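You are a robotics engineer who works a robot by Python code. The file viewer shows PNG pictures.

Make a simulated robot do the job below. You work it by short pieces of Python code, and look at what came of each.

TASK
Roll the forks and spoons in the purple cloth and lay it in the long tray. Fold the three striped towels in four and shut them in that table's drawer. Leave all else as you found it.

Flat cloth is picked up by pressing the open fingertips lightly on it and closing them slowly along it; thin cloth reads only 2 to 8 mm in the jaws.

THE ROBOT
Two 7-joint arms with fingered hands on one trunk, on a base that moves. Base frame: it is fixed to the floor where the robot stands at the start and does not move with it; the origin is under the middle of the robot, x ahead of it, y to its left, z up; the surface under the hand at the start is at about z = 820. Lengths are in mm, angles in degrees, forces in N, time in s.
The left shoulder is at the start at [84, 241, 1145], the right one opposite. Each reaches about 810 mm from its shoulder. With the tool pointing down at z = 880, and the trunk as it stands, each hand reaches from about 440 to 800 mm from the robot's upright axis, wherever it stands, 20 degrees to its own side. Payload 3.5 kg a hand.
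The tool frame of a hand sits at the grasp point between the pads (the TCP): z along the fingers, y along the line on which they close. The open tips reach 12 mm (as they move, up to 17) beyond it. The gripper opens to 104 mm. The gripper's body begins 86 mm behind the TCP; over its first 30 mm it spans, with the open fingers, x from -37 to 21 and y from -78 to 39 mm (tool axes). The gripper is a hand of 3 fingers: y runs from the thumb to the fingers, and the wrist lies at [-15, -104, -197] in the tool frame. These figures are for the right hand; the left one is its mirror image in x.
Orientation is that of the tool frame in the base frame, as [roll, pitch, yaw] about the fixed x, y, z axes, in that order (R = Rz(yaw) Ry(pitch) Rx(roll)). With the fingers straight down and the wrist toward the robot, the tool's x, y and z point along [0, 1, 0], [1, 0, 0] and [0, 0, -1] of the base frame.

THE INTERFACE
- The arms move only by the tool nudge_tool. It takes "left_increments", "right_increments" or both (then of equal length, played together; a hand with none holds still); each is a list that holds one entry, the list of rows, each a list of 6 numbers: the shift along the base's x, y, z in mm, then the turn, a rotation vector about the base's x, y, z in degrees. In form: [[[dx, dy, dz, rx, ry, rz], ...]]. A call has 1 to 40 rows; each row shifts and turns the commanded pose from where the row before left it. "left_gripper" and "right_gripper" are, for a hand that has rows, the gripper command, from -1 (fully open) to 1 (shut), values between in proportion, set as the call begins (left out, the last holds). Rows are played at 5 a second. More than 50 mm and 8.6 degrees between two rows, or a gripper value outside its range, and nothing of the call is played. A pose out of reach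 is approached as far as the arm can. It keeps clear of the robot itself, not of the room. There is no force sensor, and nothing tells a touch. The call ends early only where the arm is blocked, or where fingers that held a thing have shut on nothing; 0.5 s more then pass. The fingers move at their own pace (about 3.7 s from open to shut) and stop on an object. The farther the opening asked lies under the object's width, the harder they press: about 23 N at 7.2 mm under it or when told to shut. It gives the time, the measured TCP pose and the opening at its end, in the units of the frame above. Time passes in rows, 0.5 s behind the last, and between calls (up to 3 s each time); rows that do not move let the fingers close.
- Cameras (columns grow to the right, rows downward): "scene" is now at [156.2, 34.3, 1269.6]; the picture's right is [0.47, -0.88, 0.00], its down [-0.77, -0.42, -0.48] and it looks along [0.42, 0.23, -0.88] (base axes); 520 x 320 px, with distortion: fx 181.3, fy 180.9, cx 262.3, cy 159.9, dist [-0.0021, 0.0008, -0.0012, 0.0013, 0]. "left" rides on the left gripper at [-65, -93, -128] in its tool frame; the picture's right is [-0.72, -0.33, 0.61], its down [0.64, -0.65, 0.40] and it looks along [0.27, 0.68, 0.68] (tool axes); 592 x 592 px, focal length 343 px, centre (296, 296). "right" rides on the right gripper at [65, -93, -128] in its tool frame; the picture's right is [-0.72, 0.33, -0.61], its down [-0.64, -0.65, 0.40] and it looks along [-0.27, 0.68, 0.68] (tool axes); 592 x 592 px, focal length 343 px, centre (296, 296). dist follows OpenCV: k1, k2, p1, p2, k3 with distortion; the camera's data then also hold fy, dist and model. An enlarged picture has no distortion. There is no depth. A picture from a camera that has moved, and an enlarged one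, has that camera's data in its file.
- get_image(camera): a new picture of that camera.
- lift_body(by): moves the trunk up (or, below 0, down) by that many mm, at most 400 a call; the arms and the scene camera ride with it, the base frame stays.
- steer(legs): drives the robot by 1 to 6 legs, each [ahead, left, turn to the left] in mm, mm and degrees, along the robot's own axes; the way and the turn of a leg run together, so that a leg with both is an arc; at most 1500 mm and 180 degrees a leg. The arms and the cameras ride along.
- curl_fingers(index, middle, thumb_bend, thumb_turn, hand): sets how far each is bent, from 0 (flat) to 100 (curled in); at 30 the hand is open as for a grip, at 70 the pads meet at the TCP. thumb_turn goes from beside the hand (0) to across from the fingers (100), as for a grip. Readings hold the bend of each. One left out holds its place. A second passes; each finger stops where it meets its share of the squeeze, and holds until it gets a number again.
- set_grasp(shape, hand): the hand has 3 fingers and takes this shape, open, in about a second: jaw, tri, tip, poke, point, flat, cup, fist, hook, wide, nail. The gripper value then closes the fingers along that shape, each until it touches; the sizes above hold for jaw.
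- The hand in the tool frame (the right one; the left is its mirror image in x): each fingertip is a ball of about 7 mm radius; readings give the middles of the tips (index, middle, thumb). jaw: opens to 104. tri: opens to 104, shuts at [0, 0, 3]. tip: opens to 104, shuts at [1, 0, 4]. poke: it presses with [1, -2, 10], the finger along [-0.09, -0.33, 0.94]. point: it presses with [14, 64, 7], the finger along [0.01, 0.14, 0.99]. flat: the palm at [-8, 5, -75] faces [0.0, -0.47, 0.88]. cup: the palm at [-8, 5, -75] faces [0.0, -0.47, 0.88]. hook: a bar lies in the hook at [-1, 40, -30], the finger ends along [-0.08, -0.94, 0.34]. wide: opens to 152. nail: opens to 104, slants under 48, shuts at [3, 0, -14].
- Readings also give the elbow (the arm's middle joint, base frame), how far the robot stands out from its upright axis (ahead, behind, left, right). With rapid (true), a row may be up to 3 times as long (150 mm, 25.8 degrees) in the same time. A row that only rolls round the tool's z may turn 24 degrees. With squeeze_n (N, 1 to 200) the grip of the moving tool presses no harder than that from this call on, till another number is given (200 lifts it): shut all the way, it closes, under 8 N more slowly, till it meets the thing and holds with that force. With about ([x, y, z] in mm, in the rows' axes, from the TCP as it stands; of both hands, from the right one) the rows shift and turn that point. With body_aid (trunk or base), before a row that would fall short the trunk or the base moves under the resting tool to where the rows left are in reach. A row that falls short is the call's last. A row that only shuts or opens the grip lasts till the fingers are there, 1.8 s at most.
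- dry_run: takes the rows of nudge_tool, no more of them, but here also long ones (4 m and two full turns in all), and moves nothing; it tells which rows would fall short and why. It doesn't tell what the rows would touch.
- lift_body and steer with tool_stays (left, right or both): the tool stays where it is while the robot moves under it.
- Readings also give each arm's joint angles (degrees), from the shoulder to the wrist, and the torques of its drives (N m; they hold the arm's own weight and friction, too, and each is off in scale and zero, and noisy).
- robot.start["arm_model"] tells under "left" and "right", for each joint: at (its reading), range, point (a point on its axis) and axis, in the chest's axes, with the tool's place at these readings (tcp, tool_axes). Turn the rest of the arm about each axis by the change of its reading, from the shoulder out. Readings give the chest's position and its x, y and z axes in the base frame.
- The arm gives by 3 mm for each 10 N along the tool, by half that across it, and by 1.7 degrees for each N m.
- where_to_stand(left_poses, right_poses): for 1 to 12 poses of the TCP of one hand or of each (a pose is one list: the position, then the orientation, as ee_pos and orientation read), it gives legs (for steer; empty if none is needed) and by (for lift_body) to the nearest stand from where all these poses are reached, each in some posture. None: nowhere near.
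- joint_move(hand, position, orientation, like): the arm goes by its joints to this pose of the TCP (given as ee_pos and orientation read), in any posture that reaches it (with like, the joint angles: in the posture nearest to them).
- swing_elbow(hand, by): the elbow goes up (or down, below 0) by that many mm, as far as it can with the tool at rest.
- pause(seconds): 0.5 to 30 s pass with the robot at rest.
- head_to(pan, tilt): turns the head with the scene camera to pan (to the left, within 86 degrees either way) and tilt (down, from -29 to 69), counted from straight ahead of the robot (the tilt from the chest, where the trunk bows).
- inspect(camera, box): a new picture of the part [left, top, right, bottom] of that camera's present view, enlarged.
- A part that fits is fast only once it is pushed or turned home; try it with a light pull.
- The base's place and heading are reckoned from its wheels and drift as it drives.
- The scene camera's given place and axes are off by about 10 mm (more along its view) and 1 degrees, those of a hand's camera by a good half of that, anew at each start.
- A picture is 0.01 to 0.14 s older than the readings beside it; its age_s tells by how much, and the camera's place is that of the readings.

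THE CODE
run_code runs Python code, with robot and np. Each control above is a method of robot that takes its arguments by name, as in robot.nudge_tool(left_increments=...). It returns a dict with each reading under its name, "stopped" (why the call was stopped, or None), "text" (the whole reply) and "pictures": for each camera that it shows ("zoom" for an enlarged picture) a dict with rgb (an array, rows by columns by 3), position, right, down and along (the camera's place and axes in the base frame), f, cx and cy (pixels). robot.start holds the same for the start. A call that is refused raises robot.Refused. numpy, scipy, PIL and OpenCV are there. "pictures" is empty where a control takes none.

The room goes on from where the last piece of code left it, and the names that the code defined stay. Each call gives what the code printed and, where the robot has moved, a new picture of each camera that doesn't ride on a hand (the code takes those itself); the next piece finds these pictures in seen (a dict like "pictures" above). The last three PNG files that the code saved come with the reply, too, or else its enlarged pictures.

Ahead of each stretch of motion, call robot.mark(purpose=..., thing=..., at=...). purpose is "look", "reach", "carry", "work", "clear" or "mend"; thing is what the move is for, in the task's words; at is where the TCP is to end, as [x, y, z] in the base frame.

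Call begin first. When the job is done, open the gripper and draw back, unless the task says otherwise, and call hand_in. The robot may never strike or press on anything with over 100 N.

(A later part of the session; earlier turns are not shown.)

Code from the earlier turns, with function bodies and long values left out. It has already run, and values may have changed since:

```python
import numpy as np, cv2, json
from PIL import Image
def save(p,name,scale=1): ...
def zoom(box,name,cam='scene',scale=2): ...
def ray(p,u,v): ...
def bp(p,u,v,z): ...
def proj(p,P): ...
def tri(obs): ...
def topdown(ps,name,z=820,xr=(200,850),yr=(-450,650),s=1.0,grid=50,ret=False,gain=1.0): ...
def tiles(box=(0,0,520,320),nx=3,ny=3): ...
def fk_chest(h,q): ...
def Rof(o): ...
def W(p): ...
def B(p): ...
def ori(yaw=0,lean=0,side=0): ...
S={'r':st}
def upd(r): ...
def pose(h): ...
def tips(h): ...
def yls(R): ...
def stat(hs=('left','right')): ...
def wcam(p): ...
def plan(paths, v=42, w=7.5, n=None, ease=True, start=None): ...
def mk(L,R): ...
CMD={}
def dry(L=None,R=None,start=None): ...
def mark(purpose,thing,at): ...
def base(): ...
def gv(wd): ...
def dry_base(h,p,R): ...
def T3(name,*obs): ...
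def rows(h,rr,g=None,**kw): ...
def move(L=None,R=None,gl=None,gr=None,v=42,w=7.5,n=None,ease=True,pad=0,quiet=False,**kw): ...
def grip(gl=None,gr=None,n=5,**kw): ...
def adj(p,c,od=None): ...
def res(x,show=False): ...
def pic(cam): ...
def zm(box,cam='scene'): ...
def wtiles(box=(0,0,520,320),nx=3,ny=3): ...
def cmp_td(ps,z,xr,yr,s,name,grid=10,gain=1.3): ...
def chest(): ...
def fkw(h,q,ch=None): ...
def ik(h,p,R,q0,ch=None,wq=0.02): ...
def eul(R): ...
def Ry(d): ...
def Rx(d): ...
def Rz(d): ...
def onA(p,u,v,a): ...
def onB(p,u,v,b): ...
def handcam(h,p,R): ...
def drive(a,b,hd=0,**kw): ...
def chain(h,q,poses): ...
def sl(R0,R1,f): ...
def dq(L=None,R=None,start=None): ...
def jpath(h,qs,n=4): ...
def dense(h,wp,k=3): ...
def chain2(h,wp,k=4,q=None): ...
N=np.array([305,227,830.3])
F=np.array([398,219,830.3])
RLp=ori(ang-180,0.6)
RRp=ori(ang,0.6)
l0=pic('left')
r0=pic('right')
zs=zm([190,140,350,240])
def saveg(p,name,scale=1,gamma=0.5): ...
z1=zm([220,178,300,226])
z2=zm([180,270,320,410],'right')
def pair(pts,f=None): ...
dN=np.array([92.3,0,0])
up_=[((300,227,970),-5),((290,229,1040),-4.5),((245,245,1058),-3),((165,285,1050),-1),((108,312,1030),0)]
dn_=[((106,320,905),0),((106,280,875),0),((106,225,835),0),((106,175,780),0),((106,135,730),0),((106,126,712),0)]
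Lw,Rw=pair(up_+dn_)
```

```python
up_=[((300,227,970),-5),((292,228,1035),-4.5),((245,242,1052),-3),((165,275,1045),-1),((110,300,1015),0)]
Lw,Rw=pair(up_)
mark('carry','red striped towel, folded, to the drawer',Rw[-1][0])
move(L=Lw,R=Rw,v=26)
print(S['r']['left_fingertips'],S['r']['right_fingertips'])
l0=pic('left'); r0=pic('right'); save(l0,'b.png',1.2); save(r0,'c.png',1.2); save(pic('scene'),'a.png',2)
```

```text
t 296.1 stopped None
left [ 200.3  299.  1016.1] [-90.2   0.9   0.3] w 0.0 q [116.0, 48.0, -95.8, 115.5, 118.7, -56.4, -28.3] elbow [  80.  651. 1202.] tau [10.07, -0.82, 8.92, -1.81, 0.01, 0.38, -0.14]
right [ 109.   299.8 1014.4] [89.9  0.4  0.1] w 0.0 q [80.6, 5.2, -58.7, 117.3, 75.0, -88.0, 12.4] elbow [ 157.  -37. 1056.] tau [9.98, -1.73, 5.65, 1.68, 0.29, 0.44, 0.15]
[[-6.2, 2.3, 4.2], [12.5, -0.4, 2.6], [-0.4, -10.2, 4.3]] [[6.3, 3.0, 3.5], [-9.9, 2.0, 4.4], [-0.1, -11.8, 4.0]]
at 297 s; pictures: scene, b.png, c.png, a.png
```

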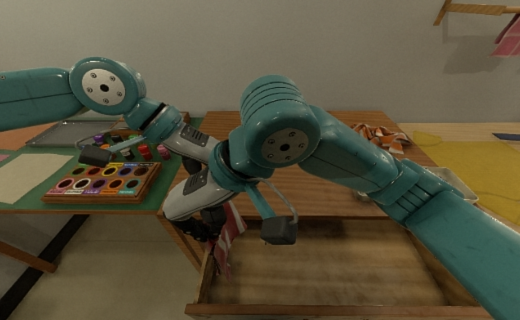

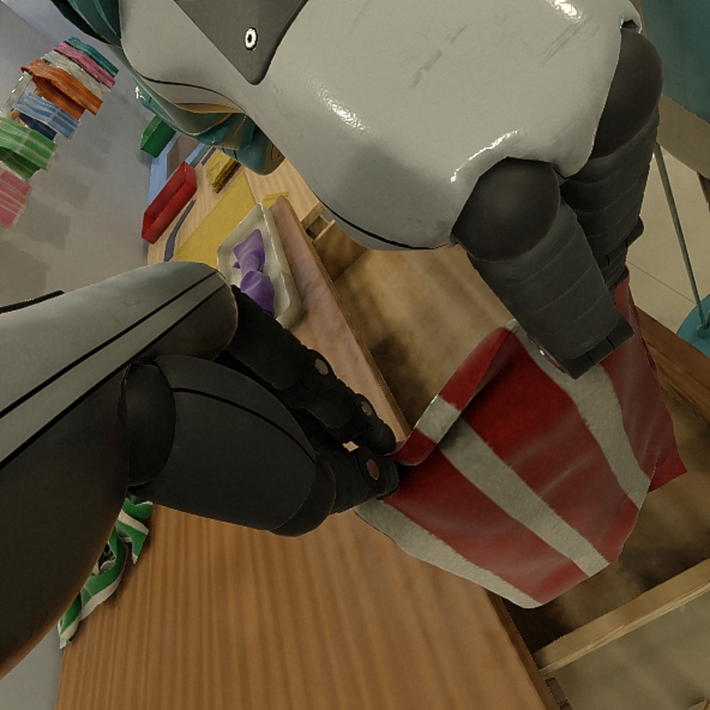

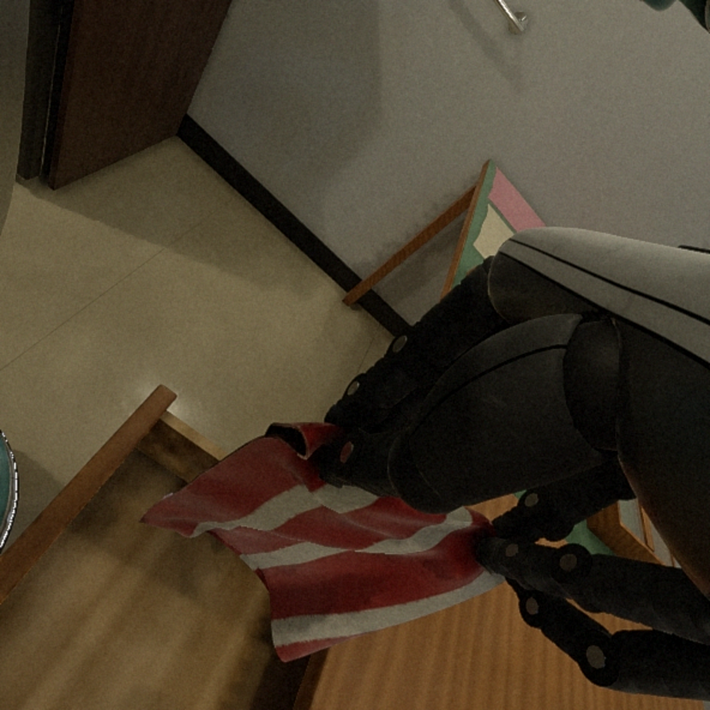

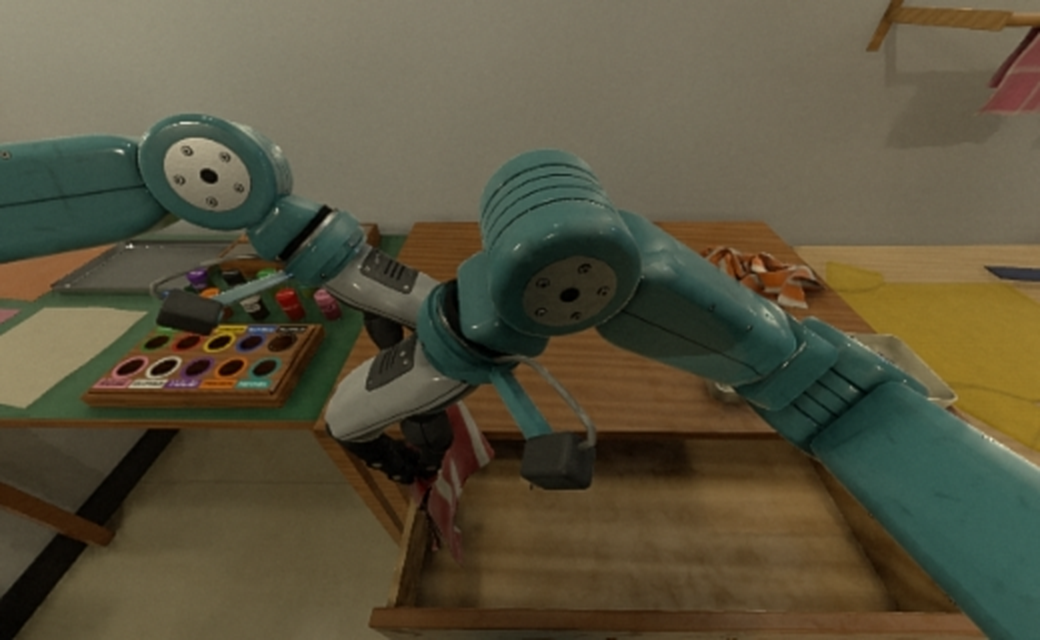

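```python
l0=pic('left'); r0=pic('right'); zs=zm([180,190,280,300]); saveg(zs,'a.png',2,0.7); saveg(l0,'b.png',1.2,0.7); saveg(r0,'c.png',1.2,0.7)
```

```text
at 297 s; pictures: a.png, b.png, c.png
```

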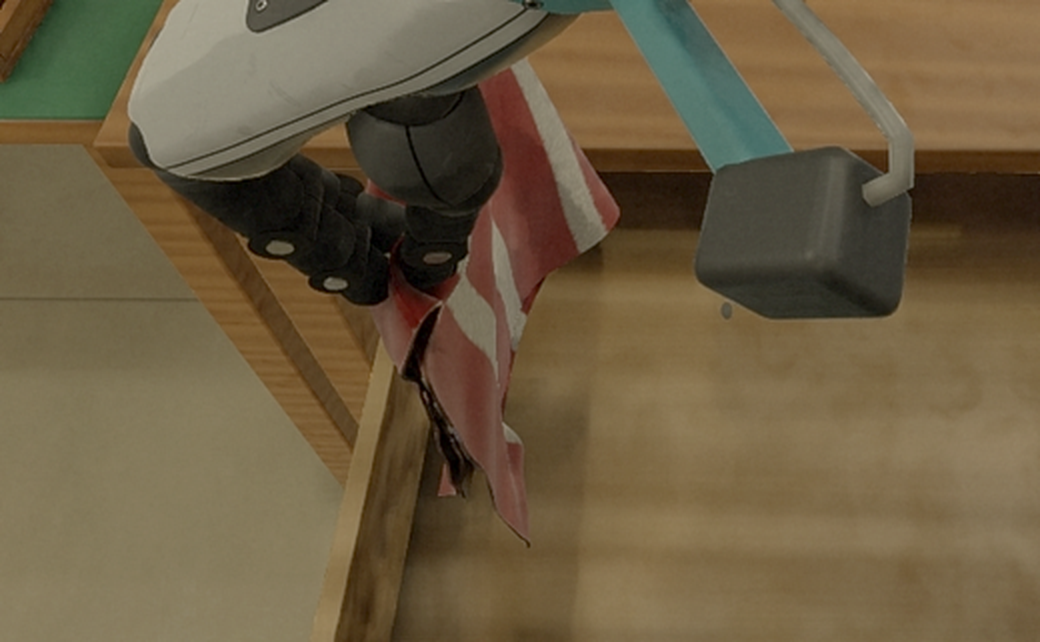

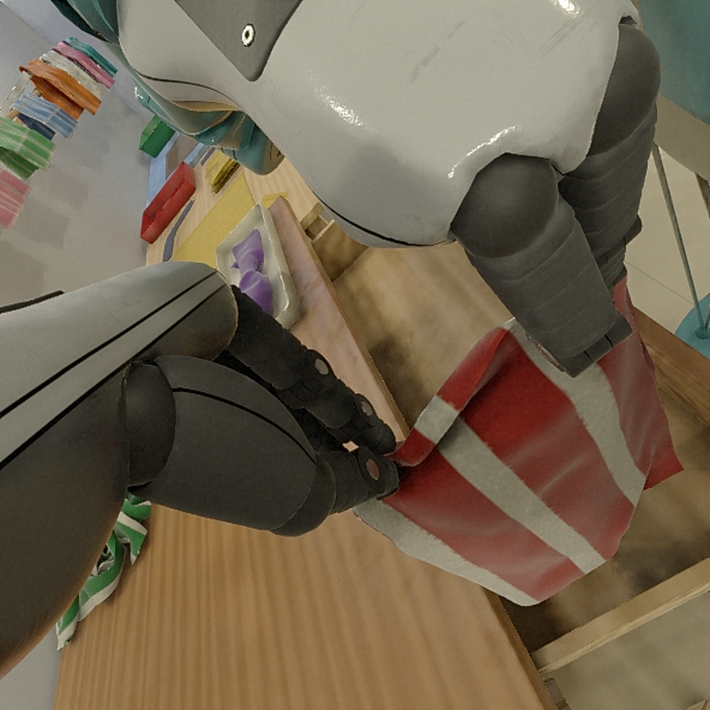

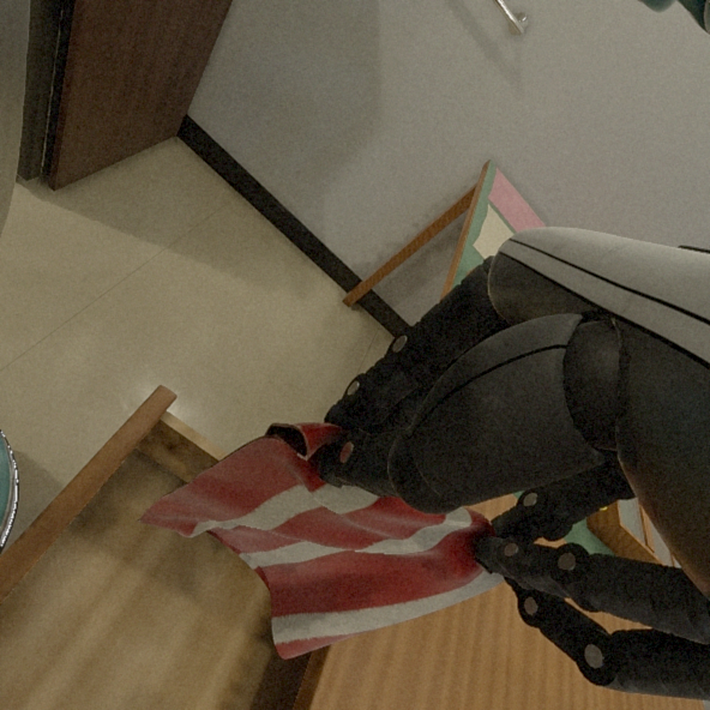

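```python
T3('right near',(zs,529,545,2),(r0,140,520,1.2)); T3('right far',(zs,620,214,2),(r0,283,660,1.2)); T3('left near',(zs,439,495,2),(l0,683,470,1.2))
for zz in (825,835): print(bp(l0,533/1.2,605/1.2,zz),bp(l0,612/1.2,558/1.2,zz))
print(np.round(onA(r0,162/1.2,385/1.2,33)),np.round(bp(r0,177/1.2,396/1.2,787)),np.round(bp(r0,10/1.2,595/1.2,787)),np.round(bp(r0,315/1.2,700/1.2,821)),np.round(bp(l0,533/1.2,650/1.2,821)))
```

```text
right near [ 87.1 281.5 810. ] [1.7, 1.7]
right far [257.  259.1 755.8] [2.0, 2.0]
left near [104.4 319.9 817. ] [1.0, 1.0]
[230.07333927 340.50767387 825.        ] [171.52704927 340.37915189 825.        ]
[227.11486099 342.02594326 835.        ] [170.42094658 341.90148765 835.        ]
[ 33. 457. 628.] [ 53. 379. 787.] [ 53. 217. 787.] [258. 238. 821.] [246. 360. 821.]
at 297 s; pictures: none, as the robot has not moved
```

```python
def pair(pts):
    Lw=[];Rw=[]
    for it in pts:
        p,ang=it[:2]; ln=it[2] if len(it)>2 else 0
        p=np.array(p,float); d=Rz(ang)@dN
        Rw.append((p,ori(90+ang,0.6+ln))); Lw.append((p+d,ori(-90+ang,0.6-ln)))
    return Lw,Rw
d1=[((110,302,965),0),((110,322,922),0),((110,336,900),0)]
d2=[((110,300,884),0),((110,250,850),0,2),((110,195,798),0,5),((110,140,742),0,8),((110,112,716),0,8)]
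L1,R1=pair(d1); L2,R2=pair(d2)
t=dry(L=L1+L2,R=R1+R2)
if 'every row' in t:
    mark('carry','red striped towel, folded, into the drawer',R2[-1][0])
    move(L=L1,R=R1,v=18,quiet=True)
    move(L=L2,R=R2,v=20)
    print(S['r']['left_fingertips'],S['r']['right_fingertips'])
    l0=pic('left'); r0=pic('right'); saveg(l0,'b.png',1.2,.7); saveg(r0,'c.png',1.2,.7); zs=zm([180,200,380,320]); saveg(zs,'a.png',2,.7)
```

```text
every row is in reach
left fingertips at the last pose, as now bent (base frame): [[167.0, 152.0, 711.0], [185.0, 158.0, 712.0], [170.0, 165.0, 713.0]]
right fingertips at the last pose, as now bent (base frame): [[76.0, 136.0, 713.0], [92.0, 139.0, 712.0], [85.0, 123.0, 711.0]]
t 302.4 stopped None
left [199.7 111.6 716.9] [-90.1  -7.1  -0.2] w 0.0 q [84.9, 2.1, -113.7, 78.4, 85.9, -34.4, -13.1] elbow [ 153.  432. 1054.] tau [12.4, -1.18, 8.1, 1.31, -0.18, 0.39, 0.01]
right [109.5 112.3 715.8] [90.   8.5 -0.2] w 0.0 q [42.9, 51.1, -73.6, 115.5, 75.0, -39.5, -42.3] elbow [ -12. -253.  972.] tau [5.71, 4.63, 4.03, 3.97, 0.41, 0.06, 0.11]
[[-6.2, 2.3, 4.2], [13.1, 0.4, 3.0], [-0.4, -10.2, 4.3]] [[6.3, 3.0, 3.5], [-9.9, 2.0, 4.4], [-0.1, -11.8, 4.0]]
at 302 s; pictures: scene, b.png, c.png, a.png
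```

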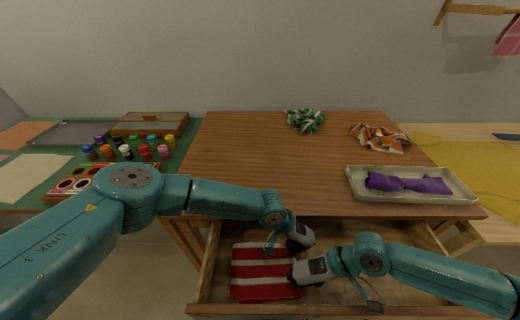

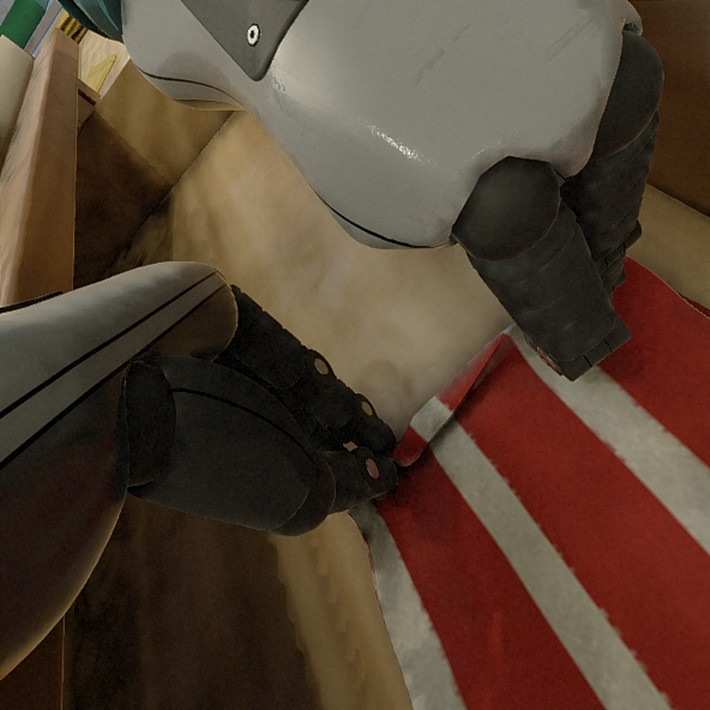

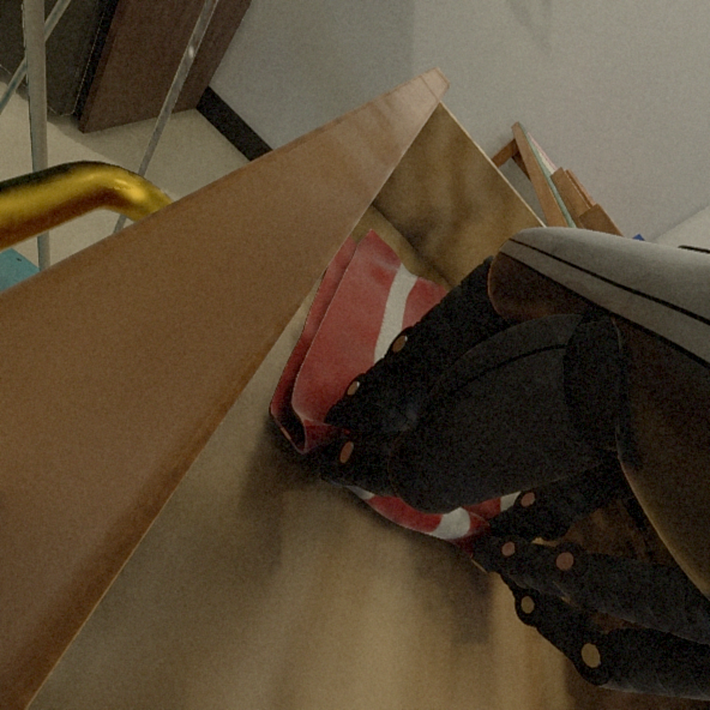

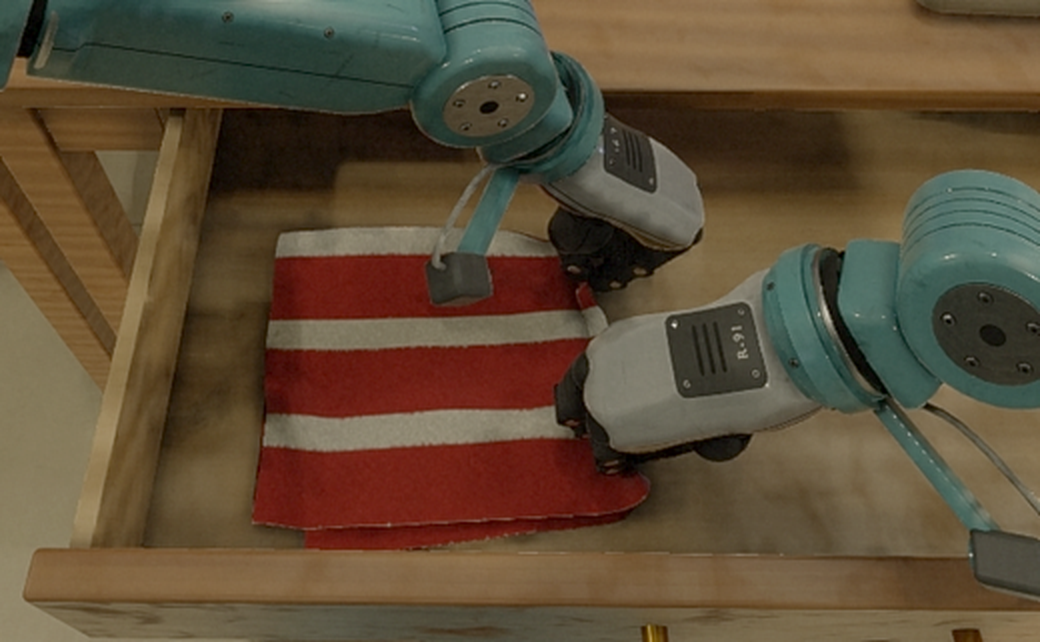

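```python
L1,R1=pair([((110,106,717),0,8)]); L2,R2=pair([((110,96,735),0,7),((110,88,790),0,3),((116,84,860),0,0)])
t=dry(L=L1+L2,R=R1+R2)
if 'every row' in t:
    mark('clear','red striped towel',R2[-1][0])
    move(L=L1,R=R1,gl=gv(22),gr=gv(22),n=4,quiet=True)
    move(L=L2,R=R2,v=28)
    l0=pic('left'); saveg(l0,'b.png',1.2,.7); zs=zm([180,200,380,320]); saveg(zs,'a.png',2,.7); z2=zm([275,95,425,170]); saveg(z2,'c.png',2.5,.8)
```

```text
every row is in reach
left fingertips at the last pose, as now bent (base frame): [[180.0, 125.0, 856.0], [198.0, 130.0, 857.0], [183.0, 138.0, 856.0]]
right fingertips at the last pose, as now bent (base frame): [[87.0, 109.0, 856.0], [103.0, 112.0, 855.0], [96.0, 96.0, 856.0]]
t 305.4 stopped None
left [206.2  84.1 861.1] [-90.    0.3   0.2] w 20.0 q [97.9, 7.0, -103.6, 91.3, 92.1, -39.1, -8.0] elbow [ 167.  456. 1125.] tau [11.68, -0.95, 9.71, 0.6, 0.23, 0.32, -0.02]
right [114.5  84.5 860. ] [89.7  0.4 -0.1] w 22.0 q [59.1, 57.6, -64.5, 134.7, 80.5, -61.7, -21.2] elbow [  13. -276. 1033.] tau [7.58, 3.28, 5.02, 2.4, 0.15, 0.25, 0.04]
at 305 s; pictures: scene, b.png, a.png, c.png
```

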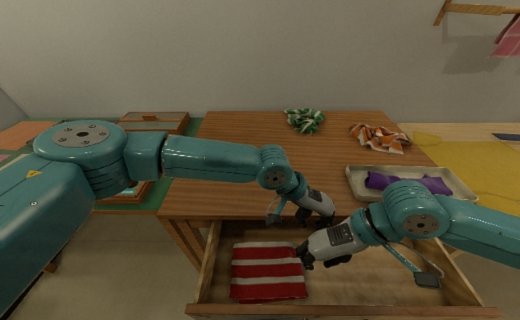

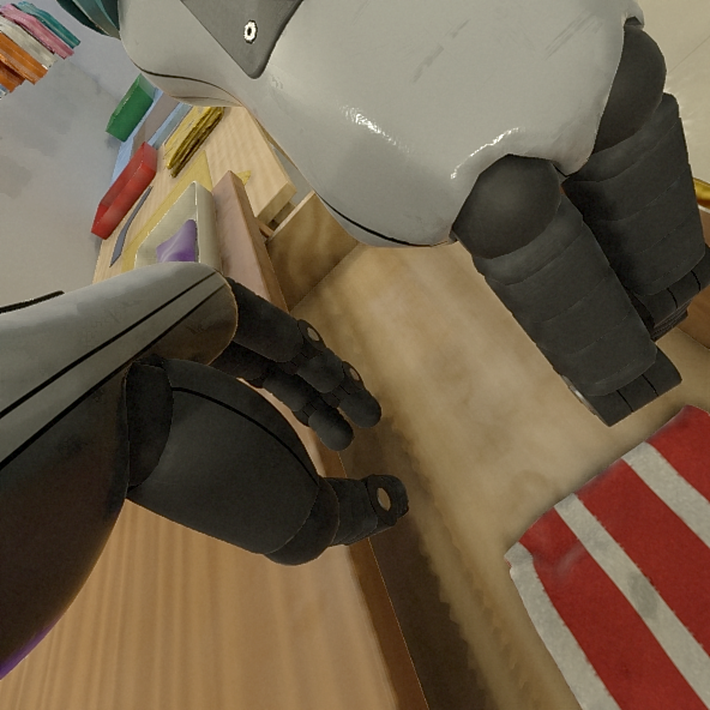

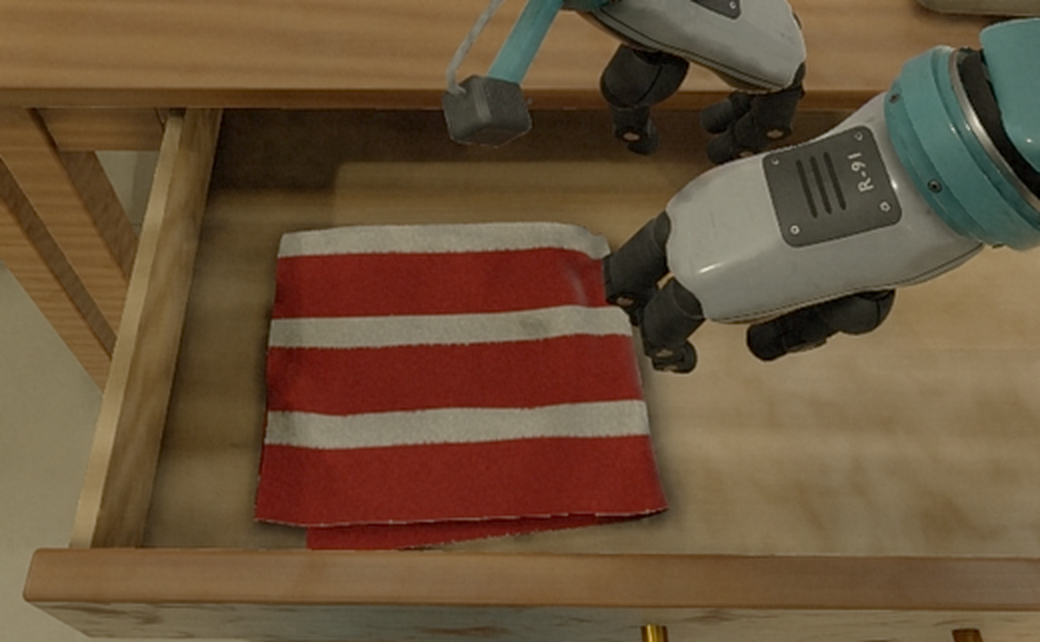

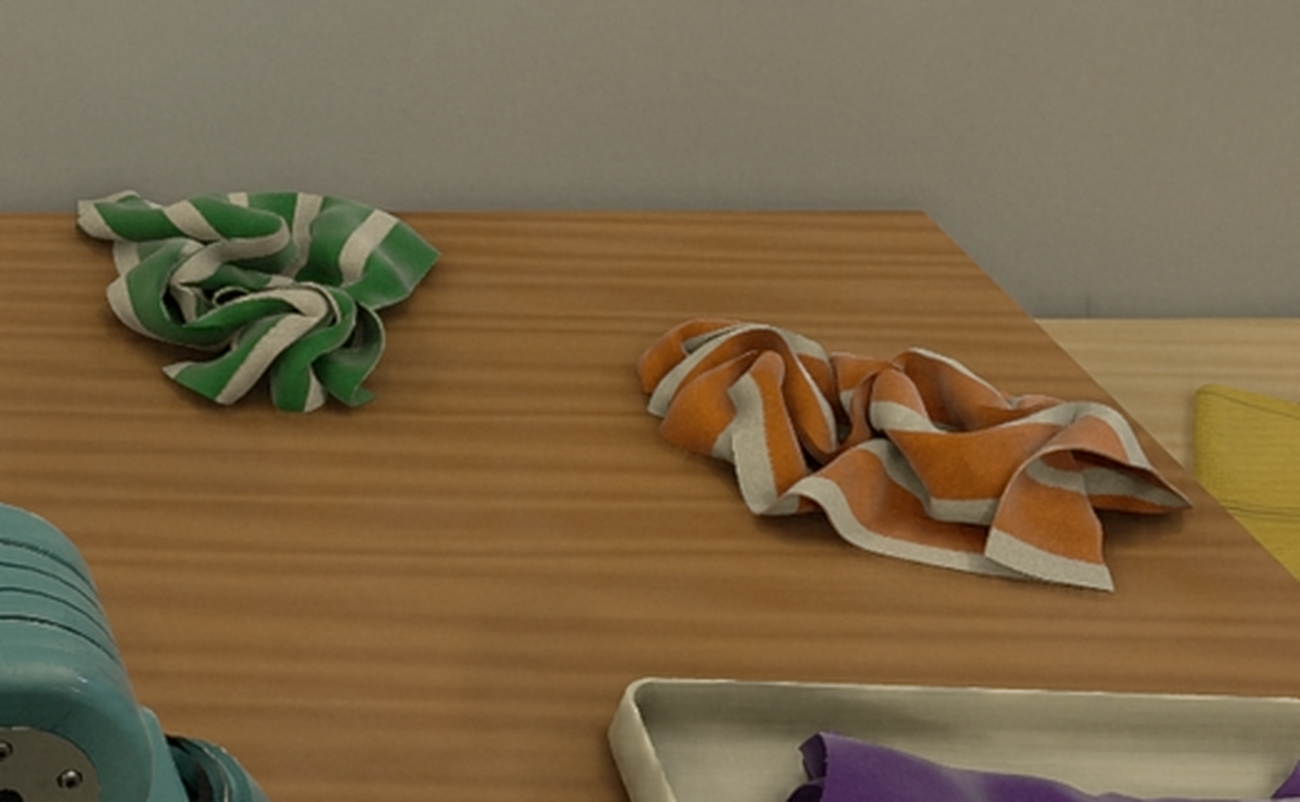

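```python
oA=zm([340,112,420,162]); gA=zm([275,98,335,140])
mark('reach','orange striped towel',[115,-200,860])
drive(-218,-80,0); stat()
s0=pic('scene'); save(s0,'a.png',2)
```

```text
base [-214.5  -82.7    0.5] None
t 307.7 stopped None
left [ 209.4 -200.7  861.1] [-89.4   0.5   0.2] w 20.0 q [97.8, 7.1, -103.5, 91.3, 92.1, -39.0, -8.1] elbow [ 166.  171. 1125.] tau [11.86, -0.35, 9.39, 0.97, 0.12, 0.39, 0.05]
right [ 117.8 -201.2  859.7] [90.3  0.5 -0.1] w 22.0 q [59.0, 57.7, -64.5, 134.6, 80.5, -61.6, -21.4] elbow [  20. -561. 1033.] tau [7.29, 3.42, 5.38, 2.21, 0.23, 0.4, 0.0]
at 308 s; pictures: scene, a.png
```

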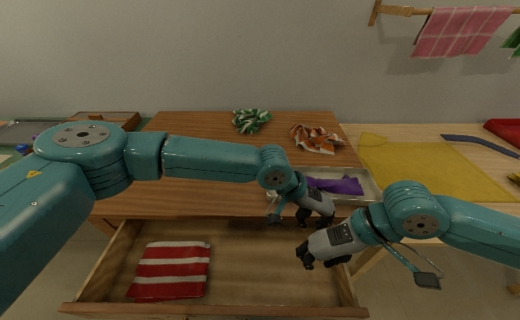

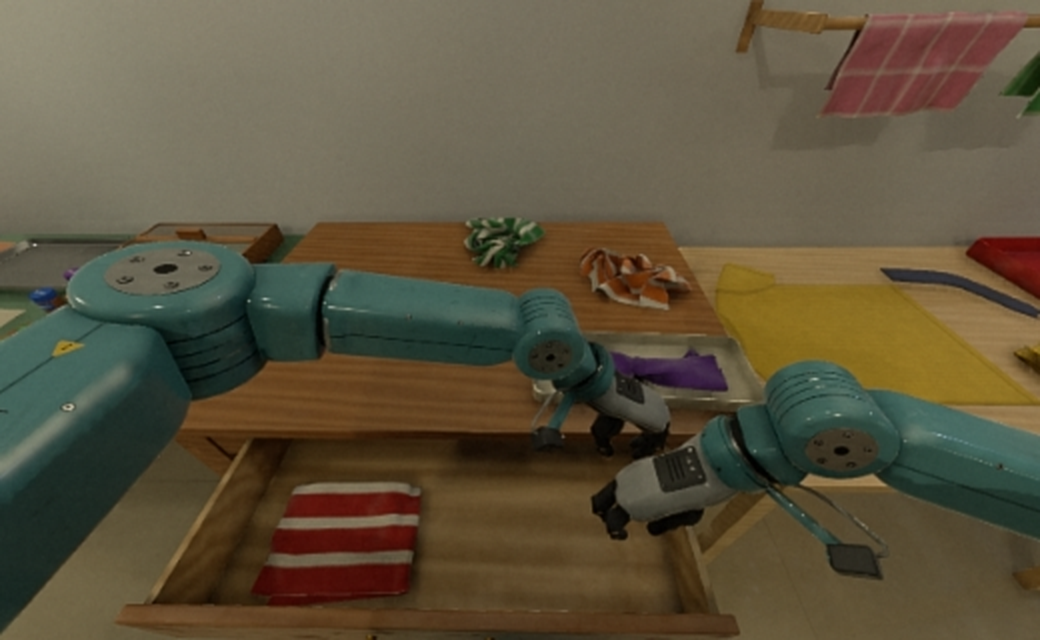

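```python
oB=zm([280,112,360,162]); gB=zm([222,100,282,142]); saveg(oA,'a.png',2,.8); saveg(oB,'b.png',2,.8); l0=pic('left'); saveg(l0,'c.png',1.2,.8)
```

```text
at 308 s; pictures: a.png, b.png, c.png
```

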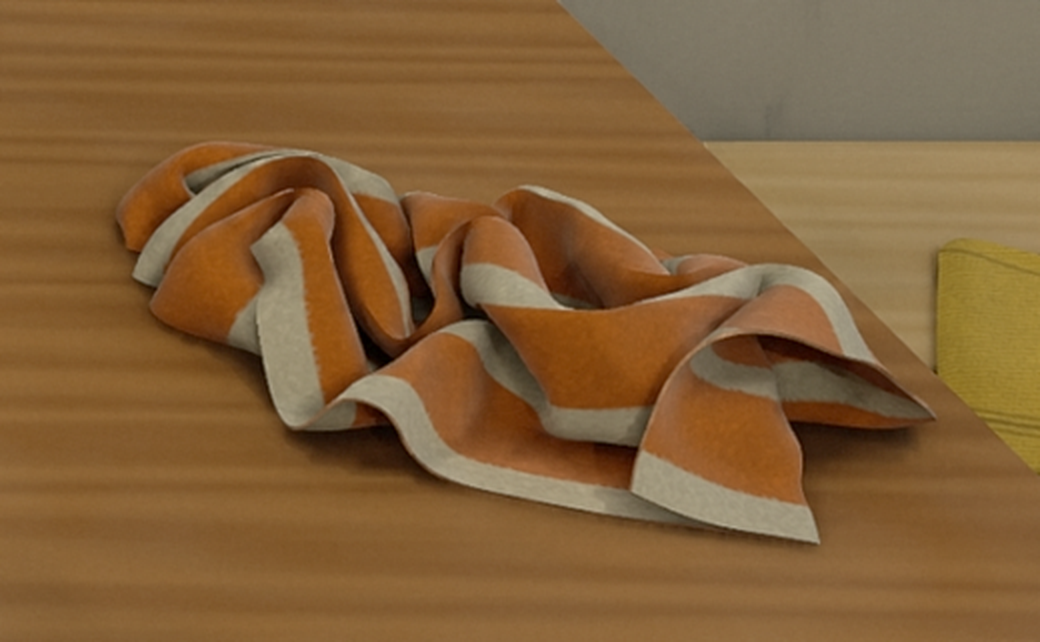

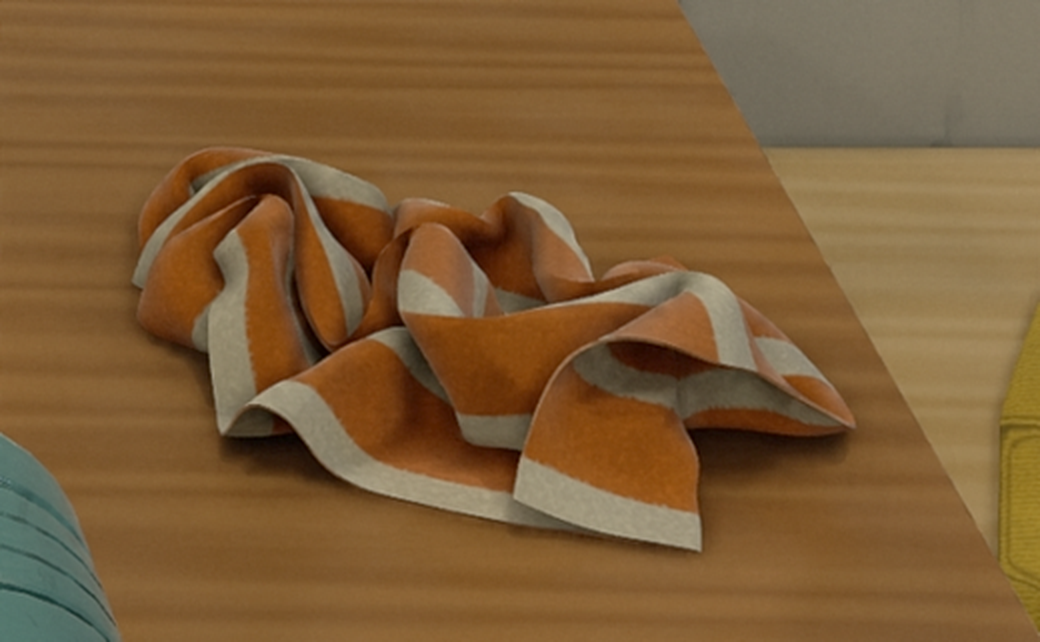

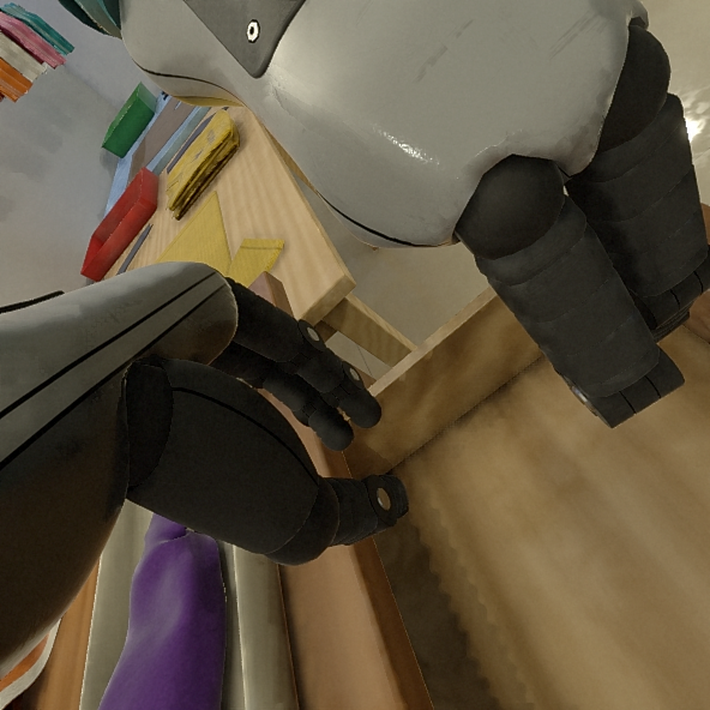

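```python
oc=T3('corner',(oA,630,491,2),(oB,513,499,2)); of=T3('foldtip',(oA,818,543,2),(oB,701,550,2)); ow=T3('white bound',(oA,639,450,2),(oB,521,456,2))
T3('white bound r',(oA,808,506,2),(oB,698,515,2)); T3('arch white',(oA,700,347,2),(oB,578,352,2)); T3('arch 2nd',(oA,842,357,2),(oB,718,363,2)); T3('right tip',(oA,935,418,2),(oB,855,426,2))
T3('left tip',(oA,134,276,2),(oB,133,284,2)); T3('white left top',(oA,251,247,2),(oB,214,252,2))
T3('table corner',(oA,706,142,2),(oB,765,148,2))
print(bp(oB,701/2,550/2,824),bp(oA,818/2,543/2,824), bp(oB,513/2,524/2,823))
```

```text
corner [ 543.2 -301.1  834.1] [1.0, 1.0]
foldtip [ 531.7 -360.1  822.4] [1.3, 1.3]
white bound [ 551.2 -303.3  844.7] [1.3, 1.3]
white bound r [ 543.6 -361.3  827.3] [1.0, 1.0]
arch white [ 569.7 -319.7  871.4] [1.4, 1.4]
arch 2nd [ 565.6 -362.5  870.3] [1.4, 1.4]
right tip [ 581.6 -421.6  833.4] [1.2, 1.2]
left tip [ 680.7 -196.3  823.1] [0.4, 0.4]
white left top [ 656.1 -219.1  852.2] [1.0, 1.0]
table corner [ 769.2 -451.2  825.6] [1.2, 1.2]
[ 531.84576536 -359.7502987   824.        ] [ 527.72508866 -356.97630665  824.        ] [ 545.69159837 -303.97627979  823.        ]
at 308 s; pictures: none, as the robot has not moved
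```

```python
oC=zm([308,130,344,158]); saveg(oC,'a.png',2,.7)
T3('crease/white2 low',(oA,778,398,2),(oB,680,415,2)); T3('crease white2 top',(oA,771,365,2),(oB,678,381,2)); T3('crease mid',(oA,802,465,2),(oB,699,470,2))
T3('behind white L',(oA,548,428,2),(oB,463,440,2)); T3('behind white top',(oA,552,407,2),(oB,457,414,2)); T3('front edge bend',(oA,440,474,2),(oB,337,477,2)); T3('ridge',(oA,468,322,2),(oB,392,328,2))
# points on left rim by epipolar matching
for (u,v) in [(521,456),(535,412),(555,373)]:
    best=[]
    for z in np.arange(830,880,1.):
        P=bp(oB,u/2,v/2,z); q=np.array(proj(oA,P))*2; best.append((z,np.round(P),np.round(q)))
    print([b for b in best if b[0] in (840,845,850,855,860,865,870)])
```

```text
crease/white2 low [ 573.8 -359.2  845.9] [0.4, 0.4]
crease white2 top [ 584.4 -360.1  851.5] [0.3, 0.3]
crease mid [ 557.  -363.6  834.1] [1.6, 1.6]
behind white L [ 577.7 -293.   831.8] [0.2, 0.2]
behind white top [ 575.7 -288.5  843. ] [1.0, 1.0]
front edge bend [ 556.9 -248.4  831.1] [1.6, 1.6]
ridge [ 607.9 -271.5  854.1] [1.0, 1.0]
[(np.float64(840.0), array([ 559., -306.,  840.]), array([629., 442.])), (np.float64(845.0), array([ 553., -304.,  845.]), array([638., 442.])), (np.float64(850.0), array([ 547., -301.,  850.]), array([648., 442.])), (np.float64(855.0), array([ 540., -299.,  855.]), array([659., 442.])), (np.float64(860.0), array([ 534., -296.,  860.]), array([669., 442.])), (np.float64(865.0), array([ 528., -294.,  865.]), array([680., 441.])), (np.float64(870.0), array([ 521., -291.,  870.]), array([690., 441.]))]
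[(np.float64(840.0), array([ 582., -316.,  840.]), array([622., 398.])), (np.float64(845.0), array([ 576., -313.,  845.]), array([632., 398.])), (np.float64(850.0), array([ 569., -311.,  850.]), array([641., 398.])), (np.float64(855.0), array([ 563., -308.,  855.]), array([651., 398.])), (np.float64(860.0), array([ 556., -306.,  860.]), array([662., 398.])), (np.float64(865.0), array([ 549., -303.,  865.]), array([672., 398.])), (np.float64(870.0), array([ 543., -300.,  870.]), array([683., 398.]))]
[(np.float64(840.0), array([ 604., -327.,  840.]), array([624., 359.])), (np.float64(845.0), array([ 597., -325.,  845.]), array([633., 359.])), (np.float64(850.0), array([ 590., -322.,  850.]), array([643., 359.])), (np.float64(855.0), array([ 583., -319.,  855.]), array([653., 359.])), (np.float64(860.0), array([ 577., -317.,  860.]), array([663., 359.])), (np.float64(865.0), array([ 570., -314.,  865.]), array([673., 359.])), (np.float64(870.0), array([ 563., -311.,  870.]), array([683., 359.]))]
at 308 s; pictures: a.png
```

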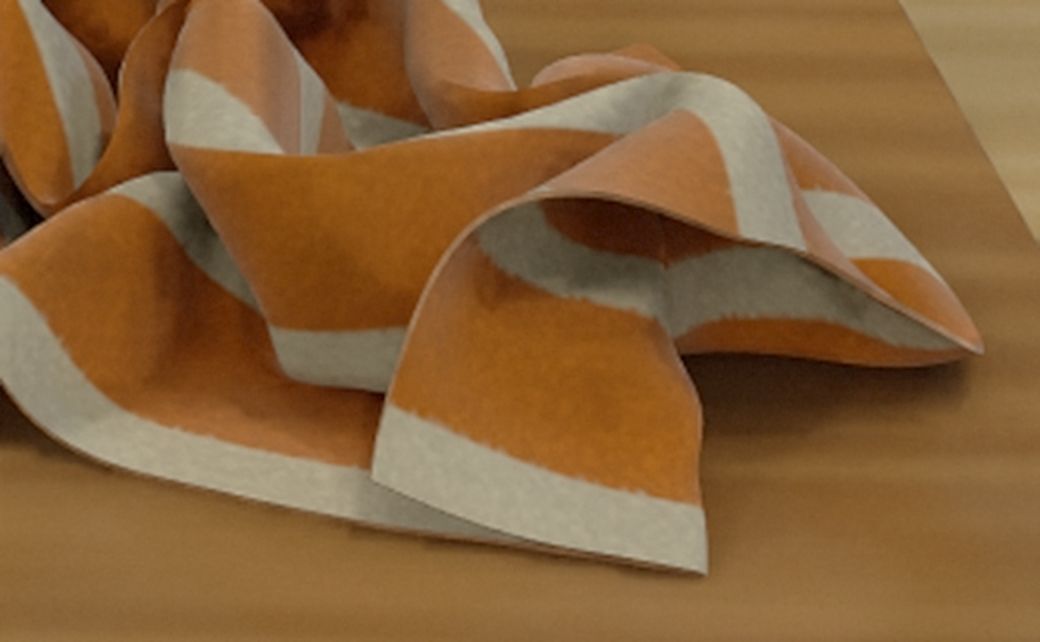

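```python
def nz(v): v=np.array(v,float); return v/np.linalg.norm(v)
e_c=nz(np.array([563,-308,855])-oc); n_=nz(np.cross([-0.15,-0.95,-0.25],e_c)); e_i=np.cross(e_c,n_)
th=np.radians(25); zt=-n_*np.cos(th)+e_i*np.sin(th); Ro=np.c_[-e_c,np.cross(zt,-e_c),zt]; print(np.round(Ro,2),np.round(yls(Ro)))
Pc=oc+22*e_c+5.7*e_i-3.6*n_; To=Pc-3.5*zt; print(Pc,To)
Rw=[((215,-250,925),sl(pose('right')[1],Ro,.3)),((400,-285,925),sl(pose('right')[1],Ro,.8)),(To-34*zt,Ro)]
Lw=[((215,-120,905),ori(-80,0,10)),((250,0,935),ori(-66,0,25)),((280,70,940),ori(-55,0,35))]
chain2('right',Rw+[(To,Ro)],2); chain2('left',Lw,2)
t=dry(L=Lw,R=Rw+[(To,Ro)])
if 'every row' in t:
    mark('reach','orange striped towel, corner',To)
    move(L=Lw,R=Rw,gl=gv(44),gr=gv(22),v=42)
    r0=pic('right'); zr=zm([190,270,390,470],'right'); saveg(zr,'b.png',1.5,.7); saveg(r0,'c.png',1.2,.7); zs=zm([290,120,350,165]); saveg(zs,'a.png',2,.7)
```

```text
[[-0.67  0.41  0.62]
 [ 0.23  0.91 -0.35]
 [-0.71 -0.09 -0.7 ]] [ 66.  -5. -45.]
[ 559.93334606 -311.55220804  846.0103104 ] [ 557.77007092 -310.31223181  848.46646586]
[ 215. -250.  925.] [ 84.  -3. -13.] q [ 69.  60. -58. 129.  82. -67. -25.] err 0.0 el [  28. -571. 1070.] wr [ 174. -339. 1126.]
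[ 400. -285.  925.] [ 71.  -6. -36.] q [ 73.  48. -62. 103.  57. -59. -31.] err 0.0 el [  77. -526. 1057.] wr [ 273. -333. 1103.]
[ 537. -298.  872.] [ 66.  -5. -45.] q [ 75.  29. -65.  63.  52. -40. -47.] err 0.0 el [ 128. -444. 1040.] wr [ 382. -326. 1031.]
[ 558. -310.  848.] [ 66.  -5. -45.] q [ 76.  24. -65.  50.  60. -35. -59.] err 0.0 el [ 137. -420. 1037.] wr [ 403. -339. 1007.]
[ 215. -120.  905.] [-80.  -0.  10.] q [ 105.   23. -103.  114.   68.  -44.   18.] err 0.0 el [ 152.  252. 1161.] wr [ 178.  -20. 1102.]
[250.   0. 935.] [-66.   0.  25.] q [ 108.   41. -104.  131.   48.  -56.   30.] err 0.0 el [ 106.  340. 1171.] wr [ 144.   67. 1120.]
[280.  70. 940.] [-55.  -0.  35.] q [ 108.   48. -106.  134.   36.  -65.   34.] err 0.0 el [  83.  367. 1166.] wr [ 138.   98. 1110.]
every row is in reach
left fingertips at the last pose, as now bent (base frame): [[269.0, 116.0, 933.0], [279.0, 127.0, 943.0], [245.0, 144.0, 937.0]]
right fingertips at the last pose, as now bent (base frame): [[615.0, -162.0, 840.0], [627.0, -163.0, 852.0], [611.0, -198.0, 848.0]]
t 310.7 stopped None
left [279.7  69.7 939.8] [-54.9   0.1  34.7] w 40.9 q [111.1, 47.2, -110.4, 133.5, 36.1, -63.4, 36.6] elbow [  84.  364. 1179.] tau [9.69, -1.45, 8.2, 0.83, -0.73, -0.11, 0.07]
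right [ 536.5 -299.   873.2] [ 65.4  -5.3 -45.2] w 22.0 q [74.4, 28.7, -63.2, 63.2, 51.6, -40.6, -48.0] elbow [ 126. -442. 1038.] tau [14.49, 2.6, 5.66, 2.9, -0.17, 0.59, 0.08]
at 311 s; pictures: scene, b.png, c.png, a.png
```

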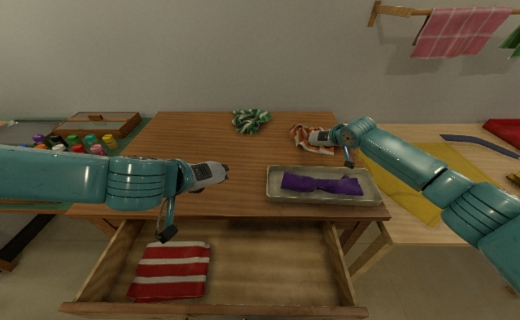

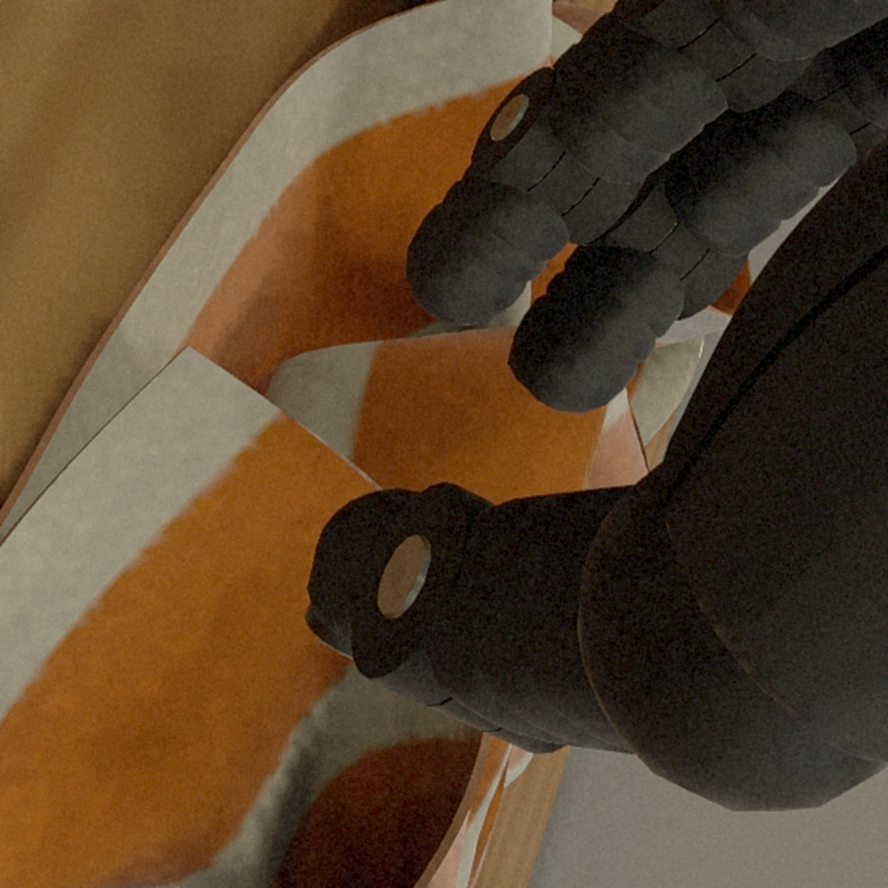

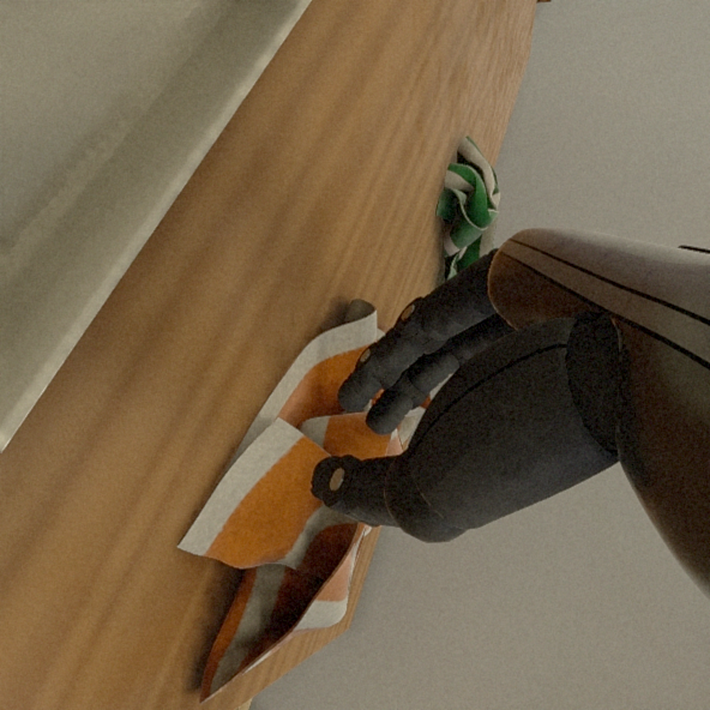

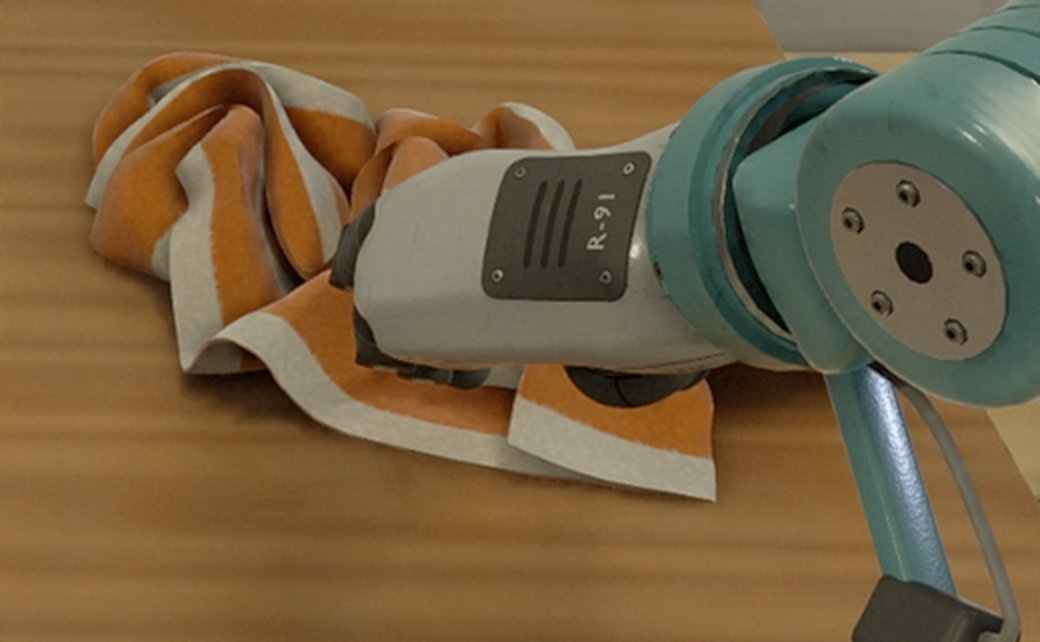

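```python
c0=T3('corner',(oA,630,491,2),(oB,513,499,2),(zr,188,347,1.5)); c1=T3('wb',(oA,639,450,2),(oB,521,456,2),(zr,282,410,1.5)); T3('tip',(oA,818,543,2),(oB,701,550,2),(r0,177,546,1.2))
print('pred corner',np.array(proj(zr,oc))*1.5,np.array(proj(zr,ow))*1.5)
from PIL import ImageDraw
def overlay(p,name,pts,scale=1.5,gamma=.7,rad=7):
    im=Image.fromarray((255*(p['rgb']/255.)**gamma).astype('uint8')); im=im.resize((int(im.width*scale),int(im.height*scale)),Image.LANCZOS); d=ImageDraw.Draw(im)
    for P,col in pts:
        u,v=np.array(proj(p,P))*scale; r=rad*p['f']*scale/((P-p['position'])@p['along']); d.ellipse([u-r,v-r,u+r,v+r],outline=col,width=2)
    im.save(name)
ft=np.array(S['r']['right_fingertips']); TT=[To+Ro@f for f in ft]; print(np.round(TT,1))
print([ (round((t-c0)@e_c,1),round((t-c0)@e_i,1),round((t-c0)@n_,1)) for t in TT])
overlay(zr,'b.png',[(t,'cyan') for t in TT])
```

```text
corner [ 544.9 -302.3  833. ] [1.2, 0.9, 0.6]
wb [ 553.3 -304.7  843.5] [1.6, 1.2, 0.8]
tip [ 533.2 -361.5  821. ] [1.3, 1.5, 0.4]
pred corner [191.48083459 332.50808378] [286.32552908 391.57379559]
[[ 563.4 -293.9  840. ]
 [ 575.1 -298.1  851.9]
 [ 551.1 -329.1  847.6]]
[(np.float64(15.4), np.float64(-11.7), np.float64(-9.4)), (np.float64(32.6), np.float64(-11.5), np.float64(-9.7)), (np.float64(20.7), np.float64(22.2), np.float64(7.0))]
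at 311 s; pictures: b.png
```

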